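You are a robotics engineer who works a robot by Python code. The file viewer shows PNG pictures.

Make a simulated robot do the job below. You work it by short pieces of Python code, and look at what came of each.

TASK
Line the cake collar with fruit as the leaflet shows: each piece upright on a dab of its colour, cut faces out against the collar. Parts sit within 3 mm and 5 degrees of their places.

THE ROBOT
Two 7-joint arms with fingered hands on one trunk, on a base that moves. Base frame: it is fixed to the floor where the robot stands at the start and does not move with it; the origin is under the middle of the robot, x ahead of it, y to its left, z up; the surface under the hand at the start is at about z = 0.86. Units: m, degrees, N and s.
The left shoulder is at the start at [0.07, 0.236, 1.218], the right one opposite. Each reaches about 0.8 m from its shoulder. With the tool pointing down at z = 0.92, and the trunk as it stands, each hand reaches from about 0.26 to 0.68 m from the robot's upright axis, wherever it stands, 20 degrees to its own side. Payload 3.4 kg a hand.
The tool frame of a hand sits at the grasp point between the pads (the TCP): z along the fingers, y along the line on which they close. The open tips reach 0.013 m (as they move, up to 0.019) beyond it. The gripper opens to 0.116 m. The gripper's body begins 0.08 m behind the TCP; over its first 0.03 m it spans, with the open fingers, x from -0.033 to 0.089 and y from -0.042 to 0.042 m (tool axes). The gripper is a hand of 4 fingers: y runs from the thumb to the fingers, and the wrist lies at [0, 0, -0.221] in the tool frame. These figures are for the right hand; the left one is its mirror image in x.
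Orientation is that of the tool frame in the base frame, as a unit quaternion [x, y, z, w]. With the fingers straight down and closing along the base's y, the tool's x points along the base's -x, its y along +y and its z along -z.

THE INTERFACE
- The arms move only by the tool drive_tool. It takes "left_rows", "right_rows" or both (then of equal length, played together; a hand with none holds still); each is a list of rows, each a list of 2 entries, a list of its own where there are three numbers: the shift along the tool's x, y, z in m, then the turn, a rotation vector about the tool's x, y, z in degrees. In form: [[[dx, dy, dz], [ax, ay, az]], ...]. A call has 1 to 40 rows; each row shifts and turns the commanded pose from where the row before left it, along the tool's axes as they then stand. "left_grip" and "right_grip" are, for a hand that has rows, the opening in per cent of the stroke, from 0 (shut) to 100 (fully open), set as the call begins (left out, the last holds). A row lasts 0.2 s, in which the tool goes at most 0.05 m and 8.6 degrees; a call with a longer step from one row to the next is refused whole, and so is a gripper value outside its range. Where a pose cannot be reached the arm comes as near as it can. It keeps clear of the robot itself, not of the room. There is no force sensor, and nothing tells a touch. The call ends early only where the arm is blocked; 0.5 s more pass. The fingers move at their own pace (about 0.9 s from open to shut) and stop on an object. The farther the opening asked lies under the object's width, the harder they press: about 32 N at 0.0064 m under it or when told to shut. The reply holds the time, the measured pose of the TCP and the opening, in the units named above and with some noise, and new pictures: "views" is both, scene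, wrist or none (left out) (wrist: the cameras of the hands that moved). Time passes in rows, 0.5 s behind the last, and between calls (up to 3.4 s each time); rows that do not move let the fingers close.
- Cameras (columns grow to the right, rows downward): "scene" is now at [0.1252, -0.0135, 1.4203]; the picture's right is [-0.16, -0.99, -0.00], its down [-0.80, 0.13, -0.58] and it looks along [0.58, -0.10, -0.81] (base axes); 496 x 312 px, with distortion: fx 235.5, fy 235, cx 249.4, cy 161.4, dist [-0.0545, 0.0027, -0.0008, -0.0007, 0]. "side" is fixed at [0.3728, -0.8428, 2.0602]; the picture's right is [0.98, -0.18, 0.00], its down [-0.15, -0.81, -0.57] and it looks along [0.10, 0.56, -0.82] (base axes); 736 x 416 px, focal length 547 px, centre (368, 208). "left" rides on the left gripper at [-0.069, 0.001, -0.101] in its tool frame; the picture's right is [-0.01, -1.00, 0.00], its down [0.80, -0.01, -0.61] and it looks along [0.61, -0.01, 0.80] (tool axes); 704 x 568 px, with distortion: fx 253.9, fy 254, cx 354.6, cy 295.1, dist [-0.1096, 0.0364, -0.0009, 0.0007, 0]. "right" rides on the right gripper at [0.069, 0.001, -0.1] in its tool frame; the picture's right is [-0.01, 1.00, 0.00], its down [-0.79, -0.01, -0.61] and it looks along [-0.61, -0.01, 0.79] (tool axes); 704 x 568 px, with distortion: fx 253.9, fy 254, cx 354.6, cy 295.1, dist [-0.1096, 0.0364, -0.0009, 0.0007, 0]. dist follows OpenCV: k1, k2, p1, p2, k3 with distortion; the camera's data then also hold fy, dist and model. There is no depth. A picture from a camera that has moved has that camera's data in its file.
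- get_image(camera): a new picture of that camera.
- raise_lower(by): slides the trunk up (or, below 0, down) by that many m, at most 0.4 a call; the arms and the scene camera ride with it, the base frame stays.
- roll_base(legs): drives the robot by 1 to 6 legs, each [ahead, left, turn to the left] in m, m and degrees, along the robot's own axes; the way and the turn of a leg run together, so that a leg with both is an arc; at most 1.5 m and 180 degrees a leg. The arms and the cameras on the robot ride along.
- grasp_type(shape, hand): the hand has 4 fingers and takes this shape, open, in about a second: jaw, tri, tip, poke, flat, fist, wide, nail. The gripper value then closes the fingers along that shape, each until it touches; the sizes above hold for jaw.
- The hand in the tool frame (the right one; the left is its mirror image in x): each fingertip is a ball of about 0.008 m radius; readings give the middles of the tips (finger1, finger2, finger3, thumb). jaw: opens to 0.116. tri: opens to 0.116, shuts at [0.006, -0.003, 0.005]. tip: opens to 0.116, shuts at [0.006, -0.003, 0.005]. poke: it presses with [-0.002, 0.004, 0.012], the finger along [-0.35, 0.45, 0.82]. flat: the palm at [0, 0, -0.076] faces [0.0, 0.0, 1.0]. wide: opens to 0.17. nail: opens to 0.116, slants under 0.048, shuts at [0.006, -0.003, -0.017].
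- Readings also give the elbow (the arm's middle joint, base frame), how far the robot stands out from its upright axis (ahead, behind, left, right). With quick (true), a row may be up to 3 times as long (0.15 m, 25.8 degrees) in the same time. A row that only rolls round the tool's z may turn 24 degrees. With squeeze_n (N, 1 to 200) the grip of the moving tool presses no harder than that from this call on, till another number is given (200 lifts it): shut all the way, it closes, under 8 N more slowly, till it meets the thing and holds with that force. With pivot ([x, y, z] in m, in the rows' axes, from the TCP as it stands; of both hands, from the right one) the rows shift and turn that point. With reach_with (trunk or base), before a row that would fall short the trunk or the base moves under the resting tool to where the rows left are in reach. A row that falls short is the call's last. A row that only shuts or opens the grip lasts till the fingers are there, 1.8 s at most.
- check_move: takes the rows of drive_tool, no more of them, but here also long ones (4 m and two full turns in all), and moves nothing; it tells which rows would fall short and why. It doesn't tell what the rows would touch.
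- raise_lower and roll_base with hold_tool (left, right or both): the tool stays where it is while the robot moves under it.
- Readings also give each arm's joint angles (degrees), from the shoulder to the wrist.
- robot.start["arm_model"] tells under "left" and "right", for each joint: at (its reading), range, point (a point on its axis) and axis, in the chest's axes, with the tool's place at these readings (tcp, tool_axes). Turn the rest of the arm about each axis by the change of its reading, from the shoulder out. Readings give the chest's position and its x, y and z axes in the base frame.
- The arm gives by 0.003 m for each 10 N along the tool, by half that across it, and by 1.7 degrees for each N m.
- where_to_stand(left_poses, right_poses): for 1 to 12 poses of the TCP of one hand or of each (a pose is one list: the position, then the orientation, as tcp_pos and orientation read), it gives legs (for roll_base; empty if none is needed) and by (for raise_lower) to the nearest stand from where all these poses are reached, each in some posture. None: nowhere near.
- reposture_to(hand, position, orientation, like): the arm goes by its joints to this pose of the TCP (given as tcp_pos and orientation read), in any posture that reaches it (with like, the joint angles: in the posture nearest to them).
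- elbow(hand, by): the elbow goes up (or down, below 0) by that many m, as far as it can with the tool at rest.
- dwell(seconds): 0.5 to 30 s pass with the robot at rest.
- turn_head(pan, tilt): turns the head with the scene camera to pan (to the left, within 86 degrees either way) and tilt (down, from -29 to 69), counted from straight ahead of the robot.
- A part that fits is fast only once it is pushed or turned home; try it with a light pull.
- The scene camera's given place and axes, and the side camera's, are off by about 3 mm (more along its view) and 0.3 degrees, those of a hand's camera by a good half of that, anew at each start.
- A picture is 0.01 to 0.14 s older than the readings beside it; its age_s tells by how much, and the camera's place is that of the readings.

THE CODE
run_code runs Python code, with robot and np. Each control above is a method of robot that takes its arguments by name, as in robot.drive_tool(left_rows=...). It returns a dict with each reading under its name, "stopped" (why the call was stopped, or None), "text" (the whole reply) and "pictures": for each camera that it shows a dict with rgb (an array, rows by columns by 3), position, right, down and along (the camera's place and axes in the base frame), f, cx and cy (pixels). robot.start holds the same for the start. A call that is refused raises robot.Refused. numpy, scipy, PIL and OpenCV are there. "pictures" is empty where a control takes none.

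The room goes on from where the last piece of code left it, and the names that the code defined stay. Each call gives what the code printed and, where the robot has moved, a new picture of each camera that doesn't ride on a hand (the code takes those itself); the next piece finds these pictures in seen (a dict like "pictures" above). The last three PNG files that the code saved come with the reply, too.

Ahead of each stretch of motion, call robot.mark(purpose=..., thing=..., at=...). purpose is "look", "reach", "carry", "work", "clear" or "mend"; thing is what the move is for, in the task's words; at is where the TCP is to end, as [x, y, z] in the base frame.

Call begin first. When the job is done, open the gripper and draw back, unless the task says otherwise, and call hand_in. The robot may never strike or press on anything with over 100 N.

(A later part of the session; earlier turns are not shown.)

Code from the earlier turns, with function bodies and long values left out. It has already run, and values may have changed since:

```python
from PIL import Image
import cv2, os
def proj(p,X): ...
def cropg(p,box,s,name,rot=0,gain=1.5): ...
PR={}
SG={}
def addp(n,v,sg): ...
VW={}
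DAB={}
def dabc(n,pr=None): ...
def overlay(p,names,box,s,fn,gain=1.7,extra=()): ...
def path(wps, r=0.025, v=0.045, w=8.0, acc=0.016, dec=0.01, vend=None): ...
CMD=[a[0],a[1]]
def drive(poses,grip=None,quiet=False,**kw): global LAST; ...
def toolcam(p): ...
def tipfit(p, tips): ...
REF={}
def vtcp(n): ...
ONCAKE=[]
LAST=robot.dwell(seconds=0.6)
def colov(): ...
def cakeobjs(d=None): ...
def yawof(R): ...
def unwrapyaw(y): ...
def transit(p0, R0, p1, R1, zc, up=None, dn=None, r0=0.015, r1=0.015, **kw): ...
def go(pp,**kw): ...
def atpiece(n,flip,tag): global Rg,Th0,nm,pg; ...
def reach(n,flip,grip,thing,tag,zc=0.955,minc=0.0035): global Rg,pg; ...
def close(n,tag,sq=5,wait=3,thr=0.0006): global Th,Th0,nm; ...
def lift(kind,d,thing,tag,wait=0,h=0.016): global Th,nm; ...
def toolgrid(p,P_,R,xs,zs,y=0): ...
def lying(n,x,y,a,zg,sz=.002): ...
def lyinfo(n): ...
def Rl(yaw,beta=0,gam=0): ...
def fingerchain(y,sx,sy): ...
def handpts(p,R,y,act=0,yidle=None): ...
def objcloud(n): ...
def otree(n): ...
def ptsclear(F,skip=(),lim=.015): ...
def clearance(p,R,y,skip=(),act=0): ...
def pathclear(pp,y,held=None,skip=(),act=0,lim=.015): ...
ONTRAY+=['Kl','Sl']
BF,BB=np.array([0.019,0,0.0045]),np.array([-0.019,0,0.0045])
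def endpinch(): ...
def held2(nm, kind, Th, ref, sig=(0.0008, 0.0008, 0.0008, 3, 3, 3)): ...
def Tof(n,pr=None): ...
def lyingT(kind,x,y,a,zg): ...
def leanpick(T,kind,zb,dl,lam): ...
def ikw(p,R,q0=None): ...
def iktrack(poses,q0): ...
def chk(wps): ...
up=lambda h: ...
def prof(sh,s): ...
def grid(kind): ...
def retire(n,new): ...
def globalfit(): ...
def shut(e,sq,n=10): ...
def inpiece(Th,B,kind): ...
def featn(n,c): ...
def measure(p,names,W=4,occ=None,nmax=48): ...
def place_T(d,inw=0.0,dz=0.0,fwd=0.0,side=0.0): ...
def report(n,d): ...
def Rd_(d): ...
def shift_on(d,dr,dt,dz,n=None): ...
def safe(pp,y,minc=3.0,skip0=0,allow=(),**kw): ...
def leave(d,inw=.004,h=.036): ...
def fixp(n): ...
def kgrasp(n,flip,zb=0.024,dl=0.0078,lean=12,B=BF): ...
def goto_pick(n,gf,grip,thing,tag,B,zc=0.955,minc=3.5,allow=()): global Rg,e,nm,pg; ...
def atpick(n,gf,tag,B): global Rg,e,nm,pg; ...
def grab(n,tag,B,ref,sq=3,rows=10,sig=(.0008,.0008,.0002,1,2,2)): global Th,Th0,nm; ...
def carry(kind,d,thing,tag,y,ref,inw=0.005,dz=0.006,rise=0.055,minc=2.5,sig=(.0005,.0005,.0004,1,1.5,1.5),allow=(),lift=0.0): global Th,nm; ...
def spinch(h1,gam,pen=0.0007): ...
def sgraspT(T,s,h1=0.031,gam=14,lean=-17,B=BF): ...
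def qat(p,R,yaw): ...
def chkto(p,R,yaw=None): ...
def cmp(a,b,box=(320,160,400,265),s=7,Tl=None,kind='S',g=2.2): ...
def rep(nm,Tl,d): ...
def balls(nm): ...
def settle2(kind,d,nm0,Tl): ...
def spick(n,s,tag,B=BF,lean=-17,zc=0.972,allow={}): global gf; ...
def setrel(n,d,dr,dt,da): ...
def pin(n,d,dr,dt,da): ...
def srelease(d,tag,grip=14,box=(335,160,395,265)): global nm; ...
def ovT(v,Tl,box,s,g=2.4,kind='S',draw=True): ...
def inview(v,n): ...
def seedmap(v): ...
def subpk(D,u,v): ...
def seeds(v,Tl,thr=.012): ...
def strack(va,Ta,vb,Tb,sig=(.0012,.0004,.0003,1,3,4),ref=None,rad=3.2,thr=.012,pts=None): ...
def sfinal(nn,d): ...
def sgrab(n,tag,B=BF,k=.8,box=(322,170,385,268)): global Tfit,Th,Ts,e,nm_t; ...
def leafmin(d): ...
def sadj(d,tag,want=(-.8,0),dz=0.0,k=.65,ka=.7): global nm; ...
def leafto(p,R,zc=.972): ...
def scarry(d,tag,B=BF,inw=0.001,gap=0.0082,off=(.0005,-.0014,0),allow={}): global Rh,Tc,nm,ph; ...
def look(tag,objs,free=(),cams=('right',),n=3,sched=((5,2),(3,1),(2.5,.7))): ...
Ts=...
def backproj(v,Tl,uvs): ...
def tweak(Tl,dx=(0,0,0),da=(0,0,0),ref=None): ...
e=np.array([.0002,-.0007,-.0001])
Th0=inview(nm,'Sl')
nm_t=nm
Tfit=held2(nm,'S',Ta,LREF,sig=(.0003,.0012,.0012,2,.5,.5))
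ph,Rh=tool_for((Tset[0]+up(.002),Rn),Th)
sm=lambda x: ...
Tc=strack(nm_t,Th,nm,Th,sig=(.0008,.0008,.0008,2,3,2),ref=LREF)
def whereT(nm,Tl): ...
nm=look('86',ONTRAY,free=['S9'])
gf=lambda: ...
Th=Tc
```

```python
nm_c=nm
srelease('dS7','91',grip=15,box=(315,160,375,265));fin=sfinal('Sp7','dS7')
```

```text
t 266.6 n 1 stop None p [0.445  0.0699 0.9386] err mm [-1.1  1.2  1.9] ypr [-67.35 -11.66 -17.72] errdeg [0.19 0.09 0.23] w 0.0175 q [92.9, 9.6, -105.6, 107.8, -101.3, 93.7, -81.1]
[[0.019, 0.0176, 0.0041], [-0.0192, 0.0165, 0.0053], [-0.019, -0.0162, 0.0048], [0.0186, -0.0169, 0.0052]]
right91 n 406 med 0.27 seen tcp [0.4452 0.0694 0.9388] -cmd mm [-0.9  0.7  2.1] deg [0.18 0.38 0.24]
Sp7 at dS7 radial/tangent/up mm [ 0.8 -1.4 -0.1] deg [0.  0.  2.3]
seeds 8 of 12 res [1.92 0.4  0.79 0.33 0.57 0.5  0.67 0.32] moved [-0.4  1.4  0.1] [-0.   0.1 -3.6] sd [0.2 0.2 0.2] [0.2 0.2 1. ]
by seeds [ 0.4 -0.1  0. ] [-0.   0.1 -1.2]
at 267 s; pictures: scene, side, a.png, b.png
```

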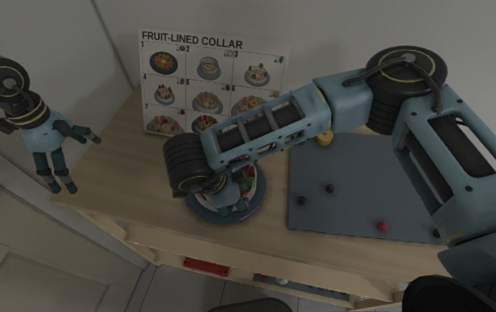

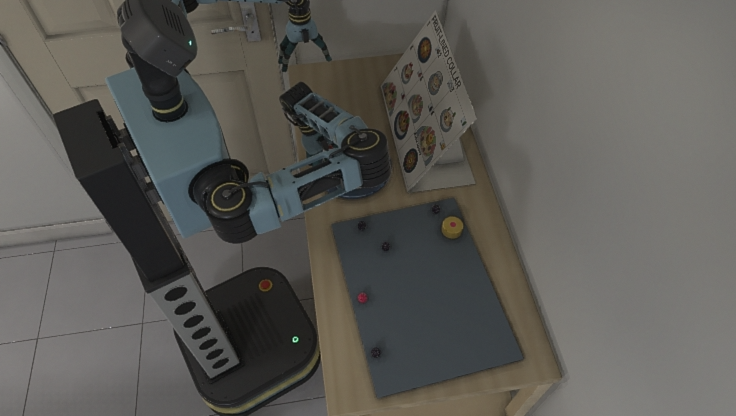

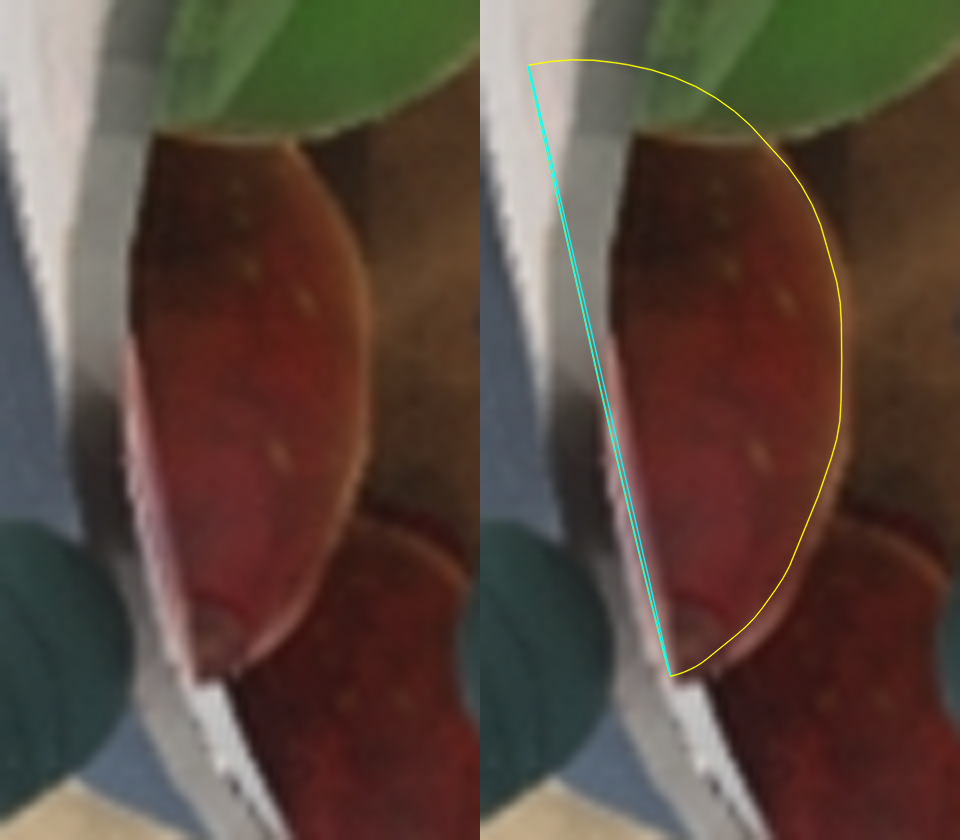

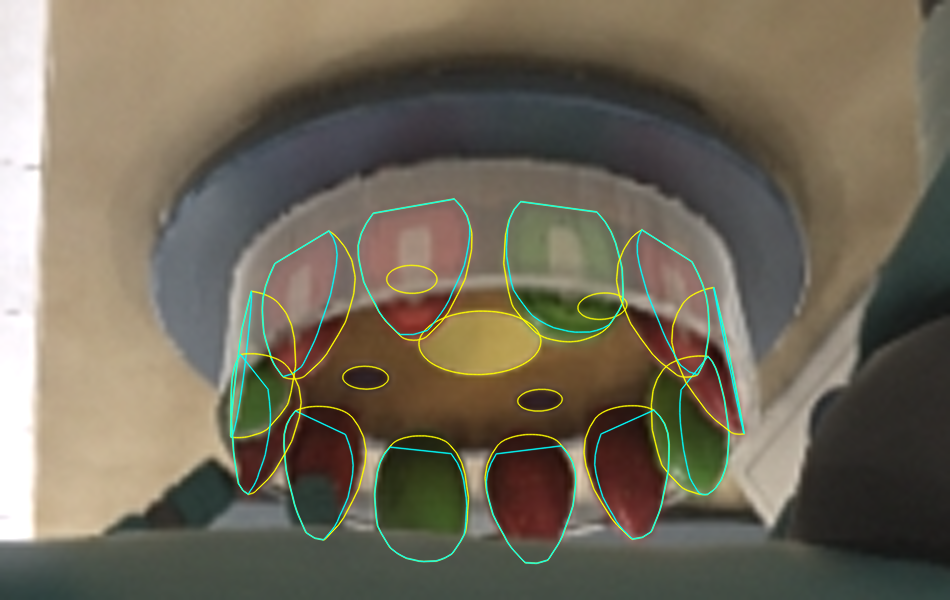

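```python
pin('Sp7','dS7',.4,-.3,0)
print(np.round(PR['shB'],4),np.round(PR['shR'],4),PR['shY'],PR['caked'],{k:DAB[k] for k in DAB if k[1] in 'BY'})
for i in range(4):
    c=dabc('dB%d'%i);addp('Bt%d'%i,[c[0],c[1],0,c[2],0,0],1);REF['Bt%d'%i]=np.zeros(3)
def bpose(c,yaw,beta,gam,zb,B=BF):
    R=Rl(yaw,beta,gam);return np.array(c)+up(zb)-R@B,R
base=list(ONCAKE);res=[]
d='dB2';a=np.degrees(np.radians(DAB[d][1])+PR['cake'][3]);ONCAKE+=['Bt0','Bt1','Bt3']
try:
  for psi in (0,10,20,30,45):
    for beta in (-12,-6,0,4):
      for zb in (.011,.013,.015):
        p,R=bpose(dabc(d),a+180+psi,beta,0,zb);c=clearance(p,R,.0205,act=1);s_=c.pop('sponge',99);res.append((min(c.values()),s_,psi,beta,zb,c))
finally: ONCAKE[:]=base
for r in sorted(res,key=lambda r:-min(r[0],r[1]+1))[:14]: print(r)
```

```text
[0.0252 1.     0.0079 0.0081 0.01   0.0098 0.0105 0.0103 0.0099 0.0092 0.0084 0.0077 0.0065 0.0057 0.004  0.0023 0.0005] [0.0213 1.     0.0073 0.0085 0.0095 0.0102 0.0106 0.0105 0.0103 0.0097 0.0089 0.008  0.0069 0.0057 0.0041 0.0024 0.0005] [0.0264 0.0252] [0.0689 0.069  0.044  0.0078 0.0077 0.0199] {'dB0': (2, 45, 4), 'dB1': (2, 135, 4), 'dB2': (2, 225, 4), 'dB3': (2, 315, 4), 'dY': (None, 0, 5)}
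(2.2, 4.3, 0, 4, 0.015, {'Kp6': 2.2, 'Kp9': 2.3, 'Bt1': 2.4, 'Bt3': 2.4, 'Sp7': 6.7, 'Sp8': 6.8})
(1.4, 7.0, 0, 0, 0.015, {'Kp6': 1.4, 'Kp9': 1.5, 'Bt1': 4.1, 'Bt3': 4.2, 'Sp7': 6.7, 'Sp8': 6.8})
(1.1, 2.3, 0, 4, 0.013, {'Kp6': 1.1, 'Kp9': 1.1, 'Bt3': 1.3, 'Bt1': 1.3, 'Sp7': 6.6, 'Sp8': 6.7, 'plate': 13.8})
(0.3, 7.0, 0, -6, 0.015, {'Kp6': 0.3, 'Kp9': 0.4, 'Bt3': 6.3, 'Bt1': 6.3, 'Sp7': 6.7, 'Sp8': 6.8, 'collar': 13.7})
(0.3, 5.0, 0, 0, 0.013, {'Kp6': 0.3, 'Kp9': 0.3, 'Bt1': 3.1, 'Bt3': 3.1, 'Sp7': 6.6, 'Sp8': 6.7, 'collar': 14.6})
(-0.1, 0.3, 0, 4, 0.011, {'Bt3': -0.1, 'Bt1': -0.1, 'Kp6': -0.0, 'Kp9': 0.1, 'Sp7': 6.5, 'Sp8': 6.6, 'plate': 11.8, 'collar': 15.0})
(-0.1, 4.3, 10, 4, 0.015, {'Kp6': -0.1, 'Bt1': 0.2, 'Sp7': 3.2, 'Kp9': 5.9, 'Bt3': 7.4, 'Sp8': 10.4, 'Sp5': 10.6, 'collar': 12.9})
(-0.2, 7.0, 10, -12, 0.015, {'Kp6': -0.2, 'Kp9': 1.3, 'Sp7': 2.8, 'Bt1': 4.9, 'collar': 8.2, 'Sp8': 10.4, 'Bt3': 13.1})
(-0.2, 7.0, 10, 0, 0.015, {'Kp6': -0.2, 'Bt1': 1.5, 'Sp7': 3.2, 'Kp9': 4.9, 'Bt3': 9.0, 'Sp8': 10.4, 'collar': 11.8, 'Sp5': 12.4})
(-0.2, 7.0, 20, 0, 0.015, {'Sp7': -0.2, 'Kp6': 0.8, 'Bt1': 1.4, 'collar': 8.3, 'Kp9': 9.2, 'Sp5': 9.8, 'Sp8': 13.8})
(-0.2, 4.3, 20, 4, 0.015, {'Sp7': -0.2, 'Kp6': 0.2, 'Bt1': 1.0, 'Sp5': 6.9, 'collar': 9.2, 'Kp9': 10.4, 'Sp8': 13.8, 'Bt3': 14.2})
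(-0.3, 7.0, 10, -6, 0.015, {'Kp6': -0.3, 'Sp7': 3.2, 'Kp9': 3.2, 'Bt1': 3.2, 'collar': 10.1, 'Sp8': 10.4, 'Bt3': 11.3})
(-0.6, 7.0, 20, -6, 0.015, {'Sp7': -0.6, 'Kp6': 1.8, 'Bt1': 2.6, 'collar': 6.9, 'Kp9': 7.3, 'Sp5': 13.3, 'Sp8': 13.8})
(-0.6, 5.0, 20, 0, 0.013, {'Sp7': -0.6, 'Kp6': -0.4, 'Bt1': 1.1, 'collar': 7.2, 'Kp9': 8.5, 'Sp5': 8.5, 'Sp8': 13.7, 'Bt3': 14.0})
at 267 s; pictures: none, as the robot has not moved
```

```python
v='right91';q=toolcam(VW[v]);im=np.array(cropg(VW[v],(130,150,580,450),2.4,'a.png',gain=2.0))
for t in VW[v]['tips']:
    for c in fingerchain(abs(t[1]),np.sign(t[0]),np.sign(t[1]))[::2]:
        d=c[:3]-q['position'];D=np.linalg.norm(d);d/=D;e1=np.cross(d,[0,1,.1]);e1/=np.linalg.norm(e1);an=np.linspace(0,6.283,40)[:,None]
        uv=proj(q,c[:3]+c[3]/np.sqrt(1-(c[3]/D)**2)*(np.cos(an)*e1+np.sin(an)*np.cross(d,e1)));z=(uv-[130,150]+.5)*2.4-.5
        cv2.polylines(im,[np.round(z*8).astype(np.int32)],True,(255,0,255),1,cv2.LINE_AA,3)
Image.fromarray(im).save('a.png')
for d,nb in [('dB1',[]),('dB0',['Bt1']),('dB3',['Bt0','Bt1']),('dB2',['Bt0','Bt1','Bt3'])]:
    a=np.degrees(np.radians(DAB[d][1])+PR['cake'][3]);ONCAKE+=nb;res=[]
    try:
      for psi in (-8,-4,0,4,8):
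        for beta in (-4,0,3,6,9,12):
            p,R=bpose(dabc(d),a+180+psi,beta,0,.0185);c=clearance(p,R,.0198,act=1);s_=c.pop('sponge',99);res.append((min(c.values()),s_,psi,beta,c))
    finally: ONCAKE[:]=base
    for r in sorted(res,key=lambda r:-min(r[0],r[1]+1))[:3]: print(d,r)
```

```text
dB1 (5.3, 4.6, 0, 9, {'Kp6': 5.3, 'Kp3': 5.6, 'Sp5': 7.5, 'Sp4': 8.6})
dB1 (4.8, 6.5, 0, 6, {'Kp6': 4.8, 'Kp3': 5.2, 'Sp5': 7.5, 'Sp4': 8.6})
dB1 (4.5, 4.6, 4, 9, {'Kp3': 4.5, 'Kp6': 6.6, 'Sp4': 7.2, 'Sp5': 8.8})
dB0 (4.2, 8.5, 0, 3, {'Kp0': 4.2, 'Kp3': 4.5, 'Bt1': 5.2, 'Sp2': 7.0, 'Sp1': 7.7})
dB0 (4.0, 6.5, 0, 6, {'Bt1': 4.0, 'Kp0': 4.6, 'Kp3': 5.0, 'Sp2': 7.0, 'Sp1': 7.7})
dB0 (3.9, 4.6, 4, 9, {'Kp0': 3.9, 'Bt1': 4.4, 'Sp1': 6.3, 'Kp3': 6.8, 'Sp2': 8.3})
dB3 (4.0, 6.5, 0, 6, {'Bt0': 4.0, 'Kp0': 4.0, 'Kp9': 4.6, 'Sp11': 7.5, 'Sp10': 8.1})
dB3 (3.9, 4.6, 4, 9, {'Kp9': 3.9, 'Bt0': 4.4, 'Kp0': 5.7, 'Sp10': 6.8, 'Sp11': 8.9})
dB3 (3.5, 6.5, 4, 6, {'Kp9': 3.5, 'Kp0': 5.2, 'Bt0': 5.8, 'Sp10': 6.8, 'Sp11': 8.9})
dB2 (4.3, 8.5, 0, 3, {'Kp6': 4.3, 'Kp9': 4.4, 'Bt3': 5.2, 'Bt1': 5.2, 'Sp7': 7.3, 'Sp8': 7.4})
dB2 (4.0, 6.5, 0, 6, {'Bt3': 4.0, 'Bt1': 4.0, 'Kp6': 4.7, 'Kp9': 4.8, 'Sp7': 7.3, 'Sp8': 7.4})
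dB2 (3.8, 10.5, 0, 0, {'Kp6': 3.8, 'Kp9': 3.9, 'Bt1': 6.3, 'Bt3': 6.3, 'Sp7': 7.3, 'Sp8': 7.4})
at 267 s; pictures: a.png
```

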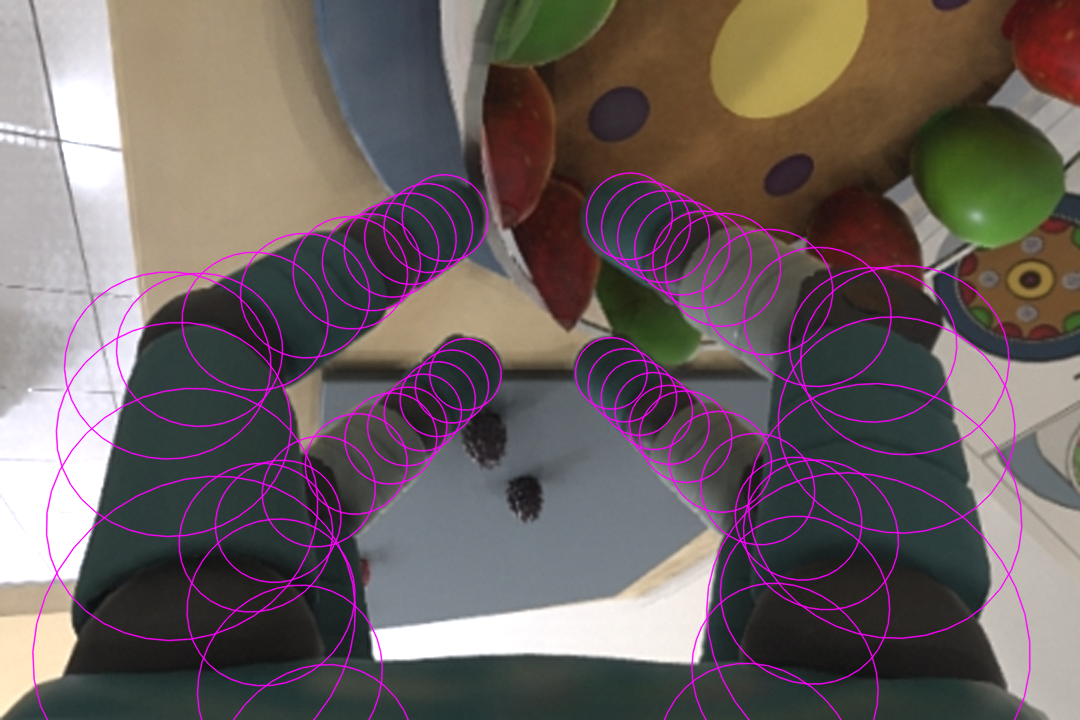

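```python
def bgrasp(n,yaw,zb=.0145,beta=4): return bpose(Tof(n)[0],yaw,beta,0,zb)
def bpick(n,yaw,tag,thing='blackberry',zc=.972,allow={},zb=.0145,beta=4,grip=30,k0=None):
    global gf
    gf=lambda: bgrasp(n,yaw,zb,beta)
    lm=leafto(*gf(),zc=zc);print('leaf',lm);assert lm is None or lm>20
    goto_pick(n,gf,grip,thing,tag,BF,zc=zc,minc=3.0,allow=allow.items());print(LAST['right_fingertips'])
bpick('B1',302,'92',allow={'collar':-1.5,'Sp7':1.5})
```

```text
leaf None
rows 12 clear {'tray': 3.8, 'collar': 5.8, 'B1': 7.5, 'Sp7': 9.9, 'table': 11.3}
t 270.1 n 12 stop None p [ 0.5038 -0.104   0.8877] err mm [-1.6 -0.2  1.6] ypr [-57.95   0.12   4.  ] errdeg [-0.06  0.1   0.05] w 0.0345 q [86.6, 62.9, -107.8, 123.5, -100.6, 70.6, -129.5]
right92 n 122 med 0.57 seen tcp [ 0.5045 -0.1031  0.8874] -cmd mm [-0.9  0.7  1.3] deg [-0.2   0.11  0.14]
B1 refit by [-0.3 -0.2 -0. ] ball in piece [-0.7  0.7 15.8] e [ 0.7 -0.7 -1.3] rot [ 0.2 -0.1 -0.2]
[[0.019, 0.025, 0.005], [-0.0184, 0.0247, 0.0049], [-0.0192, -0.0252, 0.0051], [0.0178, -0.0265, 0.006]]
at 270 s; pictures: scene, side, a.png
```

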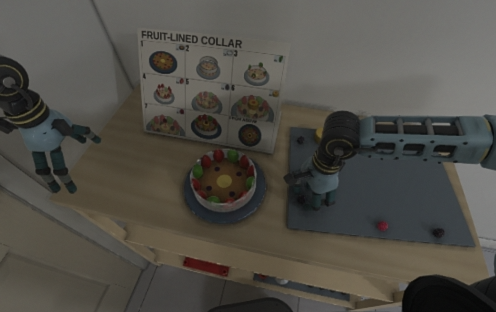

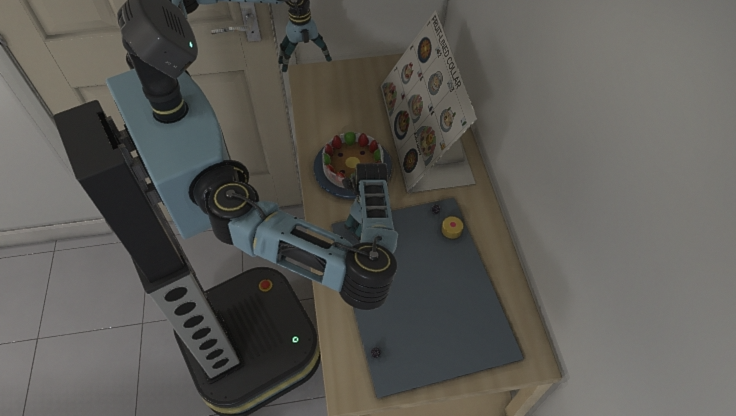

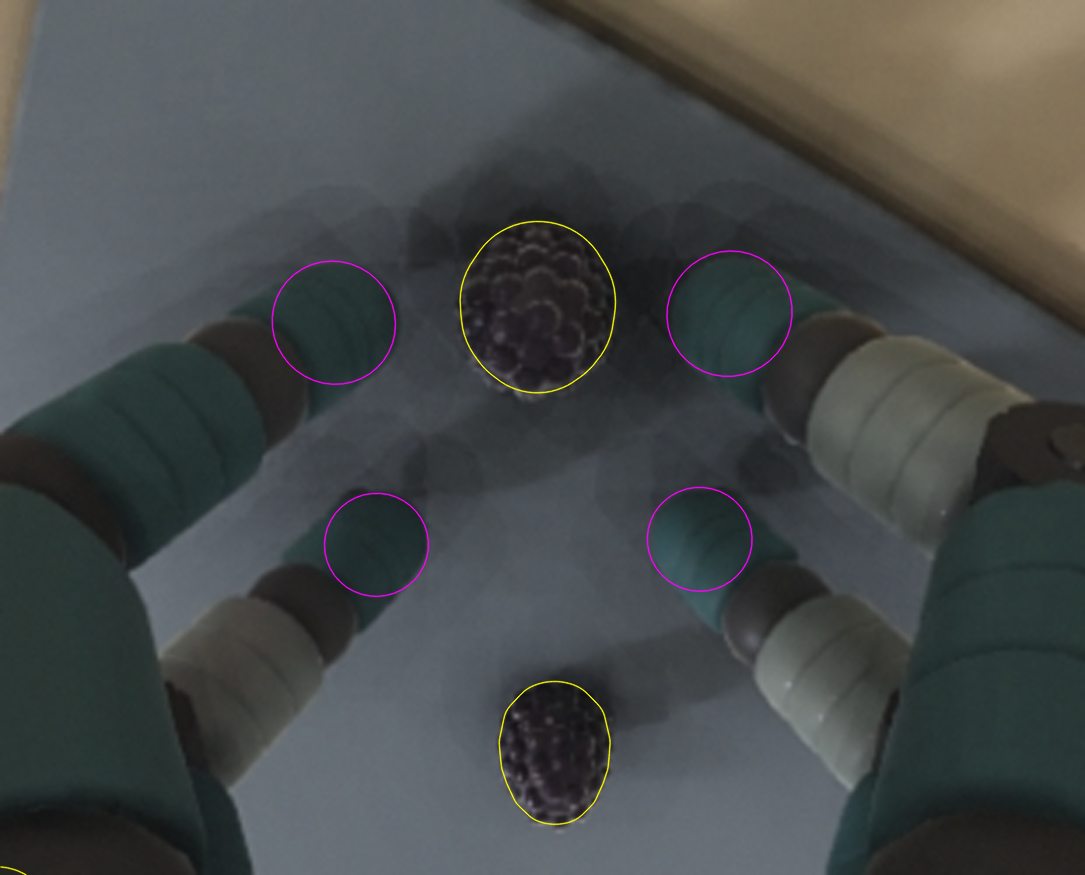

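```python
def bgrab(n,tag,k=.85,dx=0.0,dy=0.0,kind='B',box=(318,200,392,280)):
    global Th,nm,nm_t,e,Th0
    va=nm;v=CMD[1]@np.array([dx,dy,0])/1e3;v[2]=0;PR[n][:2]+=v[:2];Ta=inview(va,n);e=(e+v)*k
    shut(e,3,9);ONTRAY.remove(n)
    nm=look(tag,ONTRAY);nm_t=nm;Th0=inview(nm,n)
    tips=tipfit(VW[nm],[LAST['right_fingertips'][i] for i in (0,3)]);print('tips seen',np.round(tips*1e3,1))
    print('ball in piece',np.round((BF-Th0[0])*1e3,1))
    Th=Th0
    Image.fromarray(np.hstack([ovT(va,Ta,box,7,g=3.2,kind=kind),ovT(nm,Th,box,7,g=3.2,kind=kind)])).save('a.png')
bgrab('B1','93',dx=-.7)
```

```text
t 272.4 n 9 stop None p [ 0.5055 -0.1044  0.8866] err mm [-0.8  0.5  1.6] ypr [-57.95   0.12   4.  ] errdeg [-0.06  0.1   0.05] w 0.009 q [86.6, 63.0, -107.9, 123.3, -100.6, 70.5, -129.8]
[[0.019, 0.0177, 0.0035], [-0.0189, 0.0076, 0.0036], [-0.0186, -0.0039, 0.0053], [0.0189, -0.0151, 0.005]]
right93 n 91 med 0.62 seen tcp [ 0.5053 -0.104   0.8872] -cmd mm [-1.   0.8  2.2] deg [-0.03  0.15  0.12]
tips seen [[ 19.   17.6   2.9]
 [ 19.  -15.    2.9]]
ball in piece [  1.7   0.1 -15.6]
at 272 s; pictures: scene, side, a.png
```

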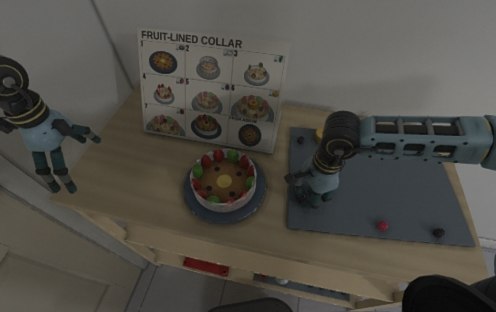

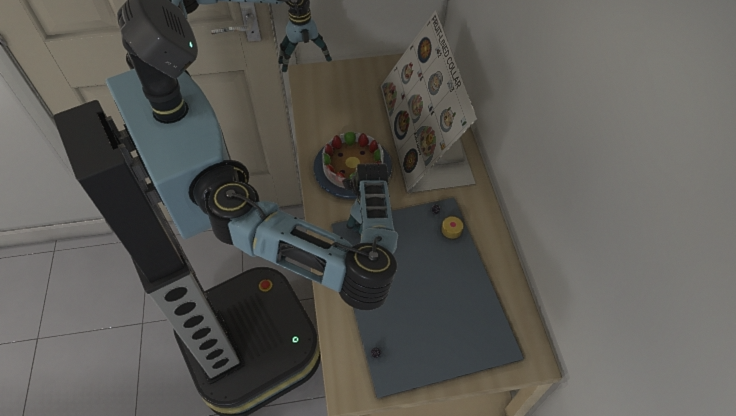

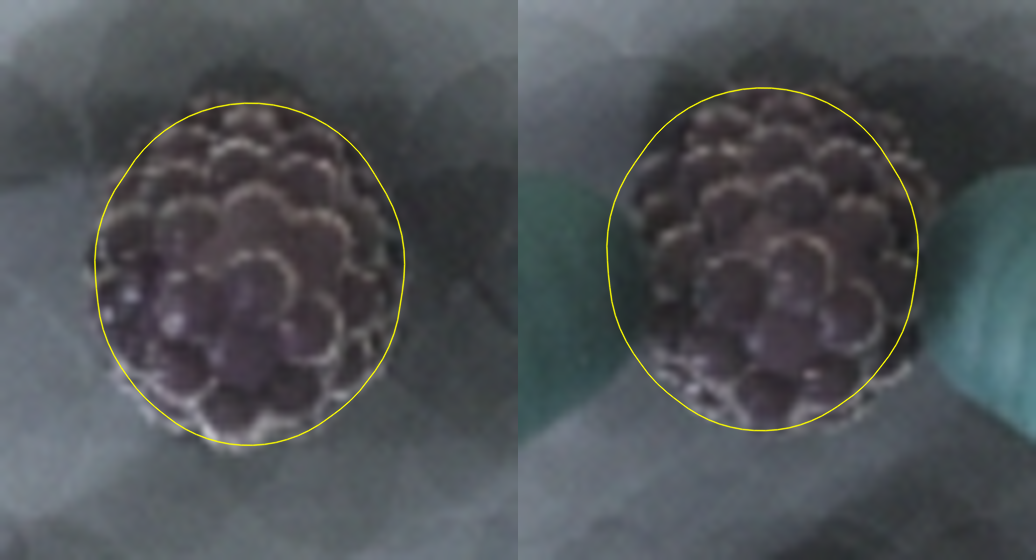

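```python
Th=(Th0[0]+np.array([0,.0013,0]),Th0[1])
def brep(nm,Tl,d,c=None):
    pv,Rv=vtcp(nm);t,R=pv+Rv@Tl[0],Rv@Tl[1];c=dabc(d) if c is None else c;e_=Rd_(d).T@(t-c);print('foot radial/tangent/up',np.round(e_*1e3,1),'tilt',round(np.degrees(np.arccos(R[2,2])),1));return e_
def bcarry(d,tag,dz=.002,off=(.0003,-.0008,0),beta=4,box=(318,200,392,280),minc=3.0):
    global nm,ph,Rh
    a=np.degrees(np.radians(DAB[d][1])+PR['cake'][3]);Rh=Rl(a+180,beta);ph=dabc(d)+up(dz)-Rh@Th[0]+off
    pp=transit(*CMD,ph,Rh,ph[2]-dz+.056,r0=.02,r1=.008,acc=.012,dec=.005)
    lm=pathclear(pp,.017,lim=.1).get('leaf',99);print('leaf',lm);assert lm>20
    safe(pp,.0175,minc,held=('B',Th),act=1,allow={'*tray':-1.5,'*sponge':0.5,'tray':1}.items())
    robot.mark(purpose='carry',thing='blackberry',at=[float(x) for x in ph])
    go(pp);print(LAST['right_fingertips'])
    nm=look(tag,cakeobjs(d));r=brep(nm,Th,d);pv,Rv=vtcp(nm);print('open clear',clearance(pv,Rv,.0205))
    Image.fromarray(np.hstack([ovT(nm_t,Th,box,7,g=3.2,kind='B'),ovT(nm,Th,box,7,g=3.2,kind='B')])).save('a.png')
    overlay(VW[nm],cakeobjs(d),(170,90,540,440),2.8,'b.png',gain=2.0);return r
bcarry('dB1','94')
```

```text
leaf 99
rows 15 clear {'*tray': 0.0, '*sponge': 2.0, 'Kp6': 4.0, 'tray': 4.8, 'Kp3': 6.5, 'sponge': 7.0, '*table': 7.2, 'Sp5': 7.6, 'Sp4': 8.8, '*Sp5': 11.4, 'table': 12.2, '*Sp4': 12.3, '*plate': 13.5}
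t 276.5 n 15 stop None p [0.4863 0.1347 0.9096] err mm [-1.2  0.4  2.3] ypr [-48.71   0.11   3.85] errdeg [-0.18 -0.02  0.12] w 0.0085 q [85.7, 13.7, -100.5, 88.3, -91.7, 75.1, -125.7]
[[0.0191, 0.0166, 0.004], [-0.0189, 0.0076, 0.0036], [-0.0186, -0.0039, 0.0053], [0.0189, -0.0151, 0.005]]
right94 n 236 med 0.26 seen tcp [0.4863 0.135  0.9096] -cmd mm [-1.2  0.6  2.3] deg [-0.04  0.08  0.17]
foot radial/tangent/up [0.5 0.9 4.3] tilt 0.1
open clear {'Kp6': 3.2, 'Kp3': 6.4, 'Sp5': 7.0, 'Sp4': 7.8, 'sponge': 9.2}
at 276 s; pictures: scene, side, a.png, b.png
```

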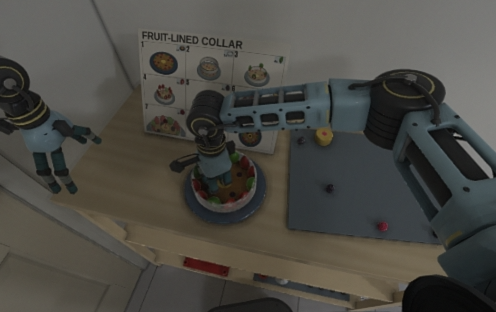

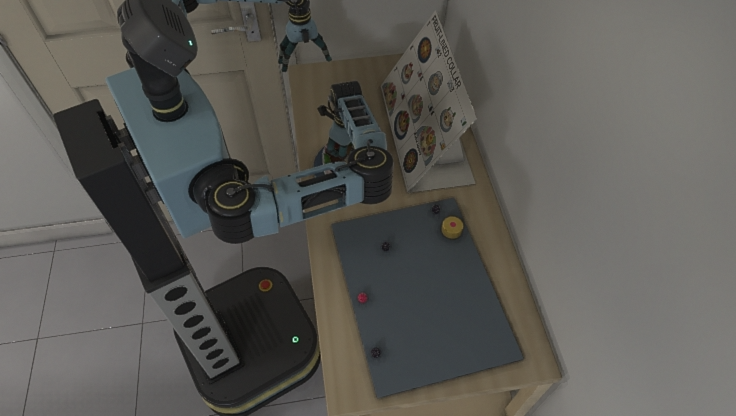

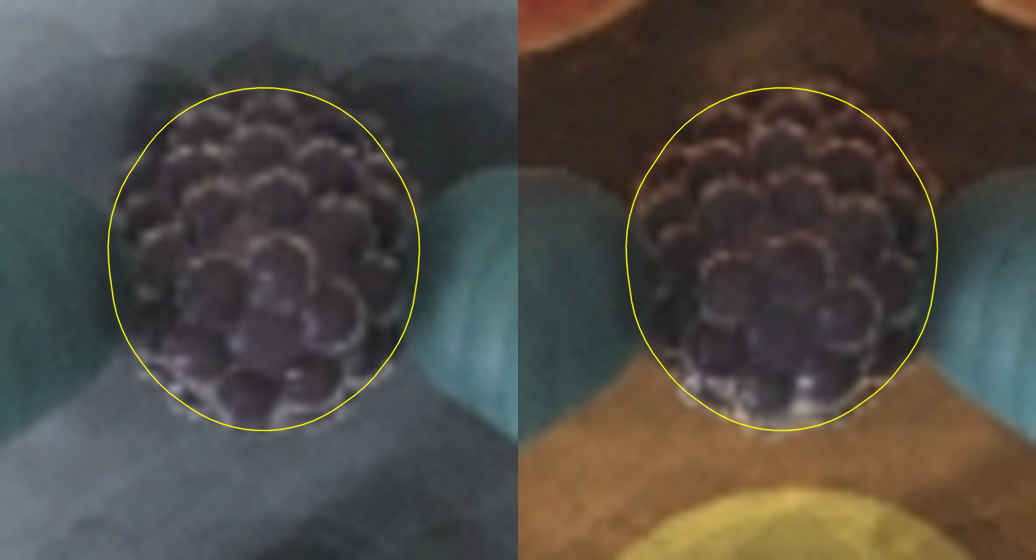

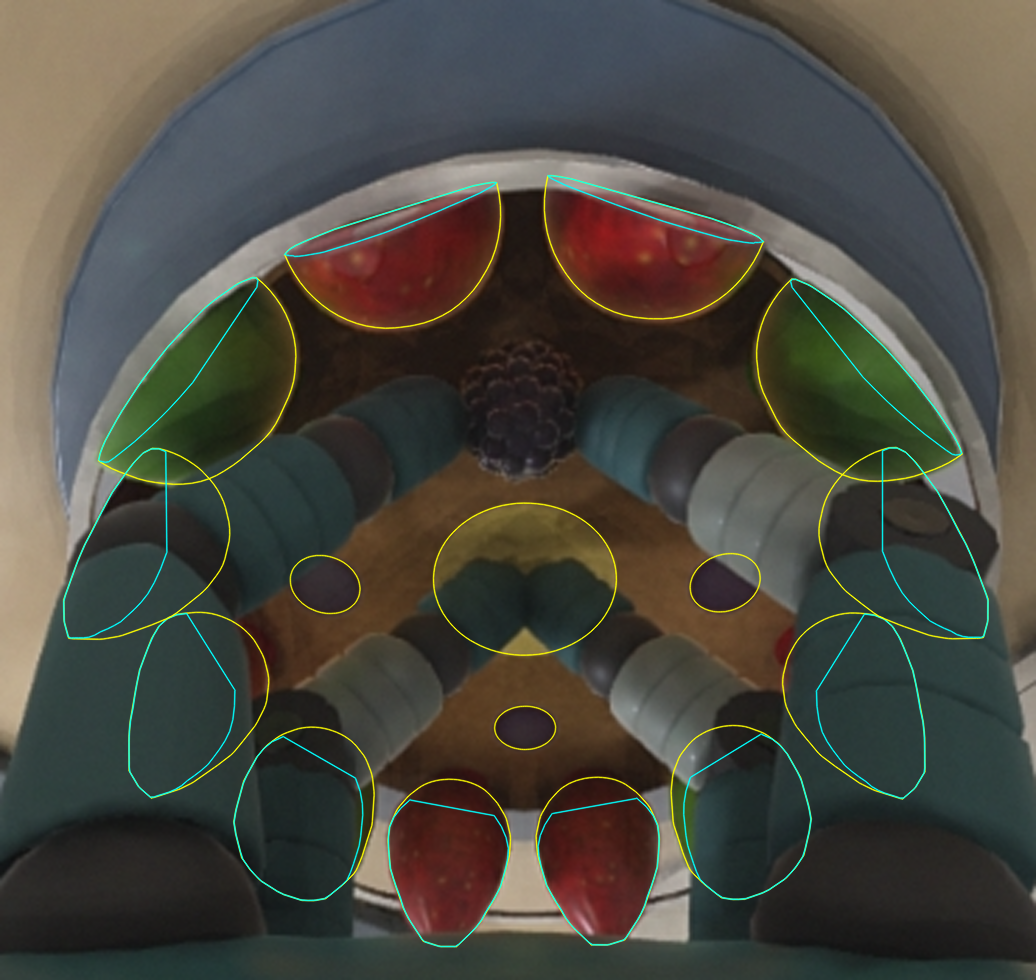

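```python
def badj(d,tag,v,c=None,kind='B'):
    global nm
    p1=CMD[0]+Rd_(d)@np.array(v)/1e3
    drive(path([tuple(CMD),(p1,CMD[1])],acc=.004,dec=.003))
    nm=look(tag,cakeobjs(d));r=brep(nm,Th,d,c);pv,Rv=vtcp(nm);print('open clear',clearance(pv,Rv,.0205));return r
def brelease(d,tag,grip=21,box=(318,200,392,280)):
    global nm
    nm0=nm
    robot.mark(purpose='clear',thing='blackberry',at=[float(x) for x in CMD[0]+up(.055)])
    drive([tuple(CMD)],grip=grip,squeeze_n=200);print(LAST['right_fingertips'])
    nn=settle2('B',d,nm0,Th);SG[nn][:2]=.001
    nm=look(tag,cakeobjs(),free=[nn]);print(nn,np.round(Rd_(d).T@(Tof(nn)[0]-dabc(d))*1e3,1))
    Image.fromarray(np.hstack([ovT(nm0,Th,box,7,g=3.2,kind='B'),ovT(nm,inview(nm,nn),box,7,g=3.2,kind='B')])).save('a.png')
r=badj('dB1','95',[-.4,-.7,-2.0])
if np.hypot(r[0],r[1])<.0013 and r[2]<.004: brelease('dB1','96')
```

```text
t 277.1 n 2 stop None p [0.4864 0.1358 0.9064] err mm [-1.9  1.3  1.1] ypr [-48.71   0.11   3.85] errdeg [-0.18 -0.02  0.12] w 0.0098 q [85.4, 13.5, -100.7, 87.9, -91.8, 74.9, -126.0]
right95 n 236 med 0.28 seen tcp [0.4874 0.1352 0.9074] -cmd mm [-0.9  0.7  2.1] deg [-0.05  0.23  0.21]
foot radial/tangent/up [-0.1 -0.   2.1] tilt 0.1
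open clear {'Kp6': 3.0, 'Kp3': 4.6, 'sponge': 7.0, 'Sp5': 7.0, 'Sp4': 7.9}
t 278.3 n 1 stop None p [0.4864 0.1357 0.9062] err mm [-1.9  1.2  0.9] ypr [-48.71   0.11   3.85] errdeg [-0.18 -0.02  0.12] w 0.0248 q [85.4, 13.6, -100.7, 87.8, -91.8, 74.9, -126.0]
[[0.0189, 0.0193, 0.0044], [-0.0188, 0.0199, 0.0048], [-0.0195, -0.0193, 0.0052], [0.0184, -0.0204, 0.0037]]
right96 n 248 med 0.36 seen tcp [0.4874 0.1351 0.9072] -cmd mm [-0.9  0.7  1.9] deg [-0.08  0.22  0.2 ]
Bp1 [-0.4 -0.3 -0.2]
at 278 s; pictures: scene, side, a.png
```

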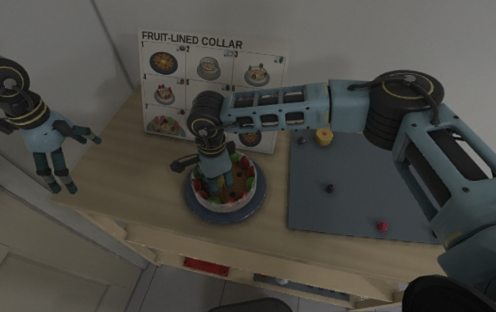

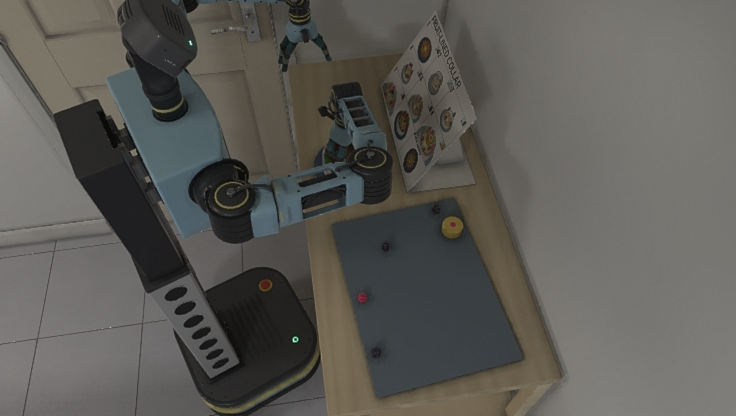

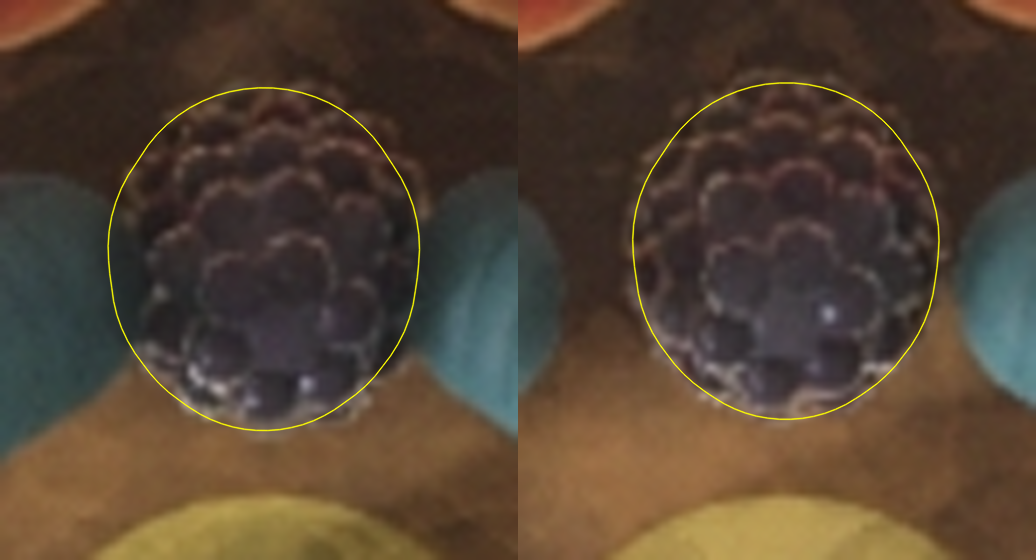

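```python
def rise(tag,h=.05,y=.0205,last=None):
    global nm
    pp=path([tuple(CMD),(CMD[0]+up(h),CMD[1])],acc=.012,dec=.03);safe(pp,y,1.5,skip=(ONCAKE[-1],))
    go(pp);nm=look(tag,cakeobjs(),free=[ONCAKE[-1]]);overlay(VW[nm],cakeobjs(),(200,130,510,440),3.2,'b.png',gain=2.0)
rise('97');print(np.round(Rd_('dB1').T@(Tof('Bp1')[0]-dabc('dB1'))*1e3,1))
bpick('B2',255,'98',zc=.957)
```

```text
rows 4 clear {'Kp6': 3.1, 'Kp3': 4.7, 'sponge': 6.5, 'Sp5': 7.9, 'Sp4': 8.9}
t 279.8 n 4 stop None p [0.4892 0.1352 0.956 ] err mm [0.9 0.7 0.7] ypr [-48.71   0.11   3.85] errdeg [-0.18 -0.02  0.12] w 0.0248 q [89.7, 14.9, -97.1, 90.3, -88.1, 79.6, -125.5]
right97 n 337 med 0.29 seen tcp [0.4881 0.1344 0.9561] -cmd mm [-0.2 -0.1  0.8] deg [-0.1   0.09  0.2 ]
[ 0.1 -0.6 -0.2]
leaf None
rows 14 clear {'tray': 3.8, 'B2': 7.5, 'table': 11.3}
t 283.7 n 14 stop None p [ 0.5385 -0.1776  0.8868] err mm [0.6 1.  0.7] ypr [-105.04    0.12    3.99] errdeg [ 0.02  0.12 -0.04] w 0.0348 q [83.1, 77.6, -104.7, 123.1, -102.9, 69.0, -97.0]
right98 n 44 med 0.6 seen tcp [ 0.5375 -0.1803  0.8865] -cmd mm [-0.5 -1.7  0.4] deg [-0.07  0.2   0.13]
B2 refit by [-0.1  0.1  0. ] ball in piece [-0.5 -1.8 14.9] e [ 0.5  1.8 -0.4] rot [ 0.2 -0.1 -0.1]
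[[0.0184, 0.025, 0.005], [-0.019, 0.0245, 0.0048], [-0.0183, -0.0249, 0.0047], [0.0198, -0.025, 0.0051]]
at 284 s; pictures: scene, side, b.png, a.png
```

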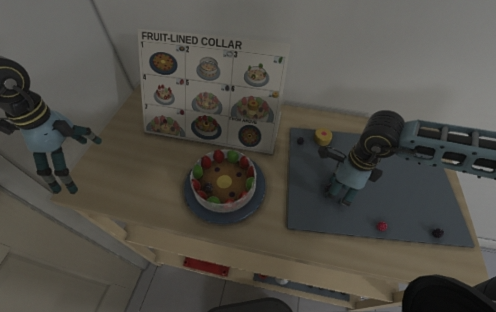

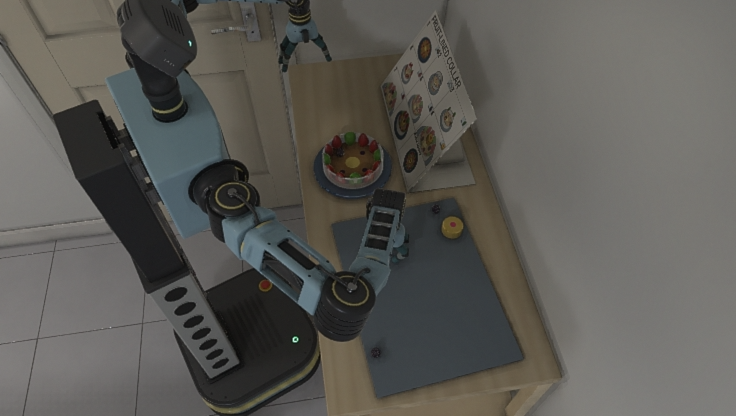

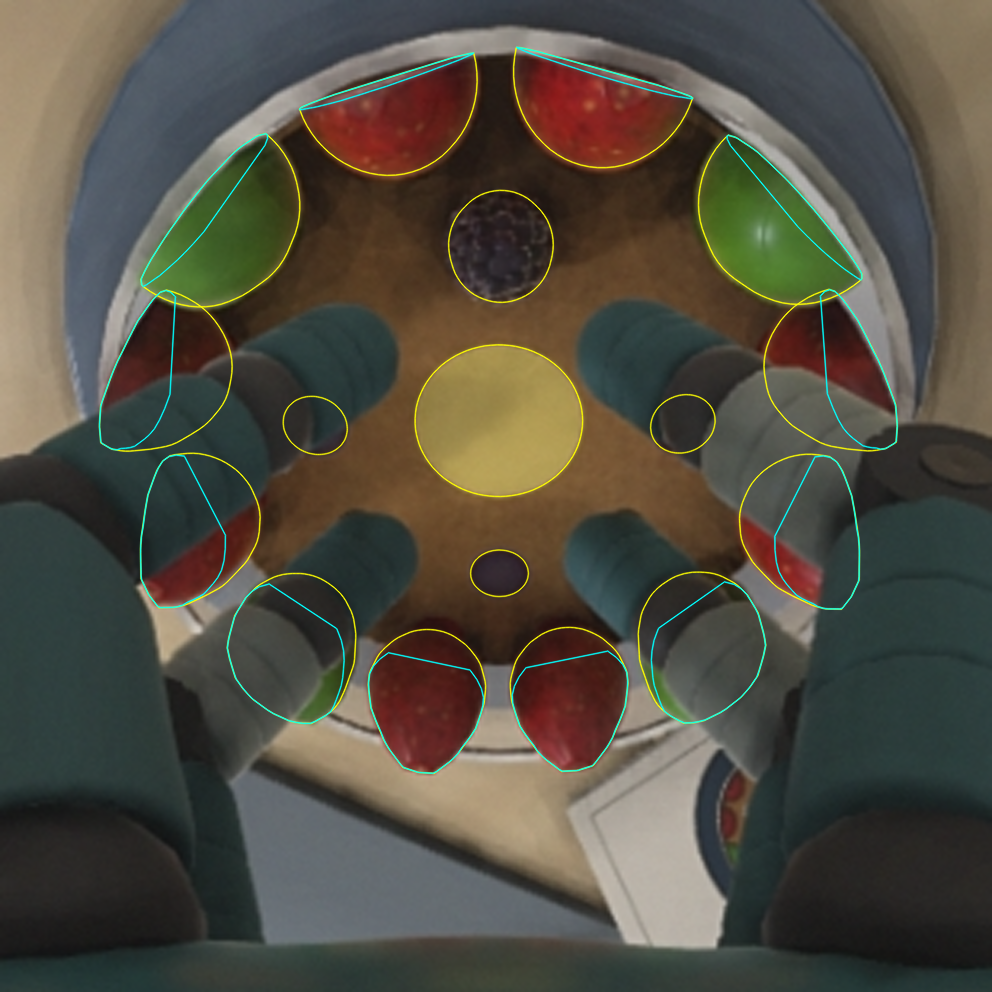

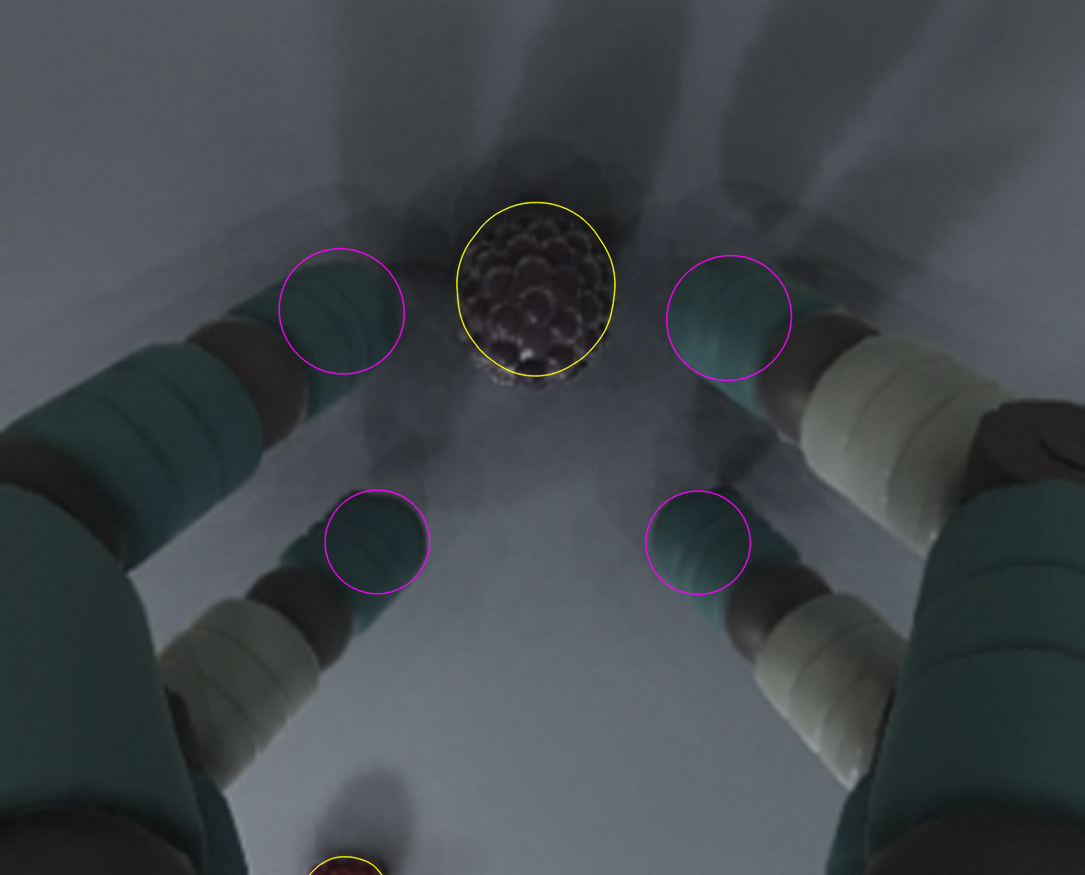

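```python
def bgrab(n,tag,k=.85,dx=0.0,dy=0.0,kind='B',box=(318,200,392,280),dzz=0.0):
    global Th,nm,nm_t,e,Th0
    va=nm;v=CMD[1]@np.array([dx,dy,0])/1e3;v[2]=0;PR[n][:2]+=v[:2];Ta=inview(va,n);e=(e+v)*k+up(dzz/1e3);print('e',np.round(e*1e3,1))
    shut(e,3,9);ONTRAY.remove(n)
    nm=look(tag,[]);nm_t=nm;Th0=inview(nm,n)
    tips=tipfit(VW[nm],[LAST['right_fingertips'][i] for i in (0,3)]);print('tips seen',np.round(tips*1e3,1))
    Th0=(Th0[0]*[1,0,1]+[0,tips[:,1].mean(),0],Th0[1]);print('ball in piece',np.round(CMD[1]@(BF-Th0[0])*1e3,1))
    Th=Th0
    Image.fromarray(np.hstack([ovT(va,Ta,box,7,g=3.2,kind=kind),ovT(nm,Th,box,7,g=3.2,kind=kind)])).save('a.png')
bgrab('B2','99',dx=-1.7)
```

```text
e [ 0.   0.1 -0.3]
t 286.2 n 9 stop None p [ 0.5383 -0.1772  0.8865] err mm [0.3 1.3 0.7] ypr [-105.04    0.12    3.99] errdeg [ 0.02  0.12 -0.04] w 0.0095 q [83.0, 77.6, -104.7, 123.1, -102.9, 68.9, -96.9]
[[0.0192, 0.0158, 0.0049], [-0.0191, 0.0042, 0.0046], [-0.0189, -0.008, 0.0048], [0.0188, -0.0173, 0.0049]]
few marks: using last correction
right99 n 1 med 0.0 seen tcp [ 0.5373 -0.1799  0.8864] -cmd mm [-0.7 -1.4  0.6] deg [-0.04  0.18  0.15]
tips seen [[ 19.   15.5   4. ]
 [ 19.  -17.5   3.4]]
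ball in piece [ 1.  -0.  14.7]
at 286 s; pictures: scene, side, a.png
```

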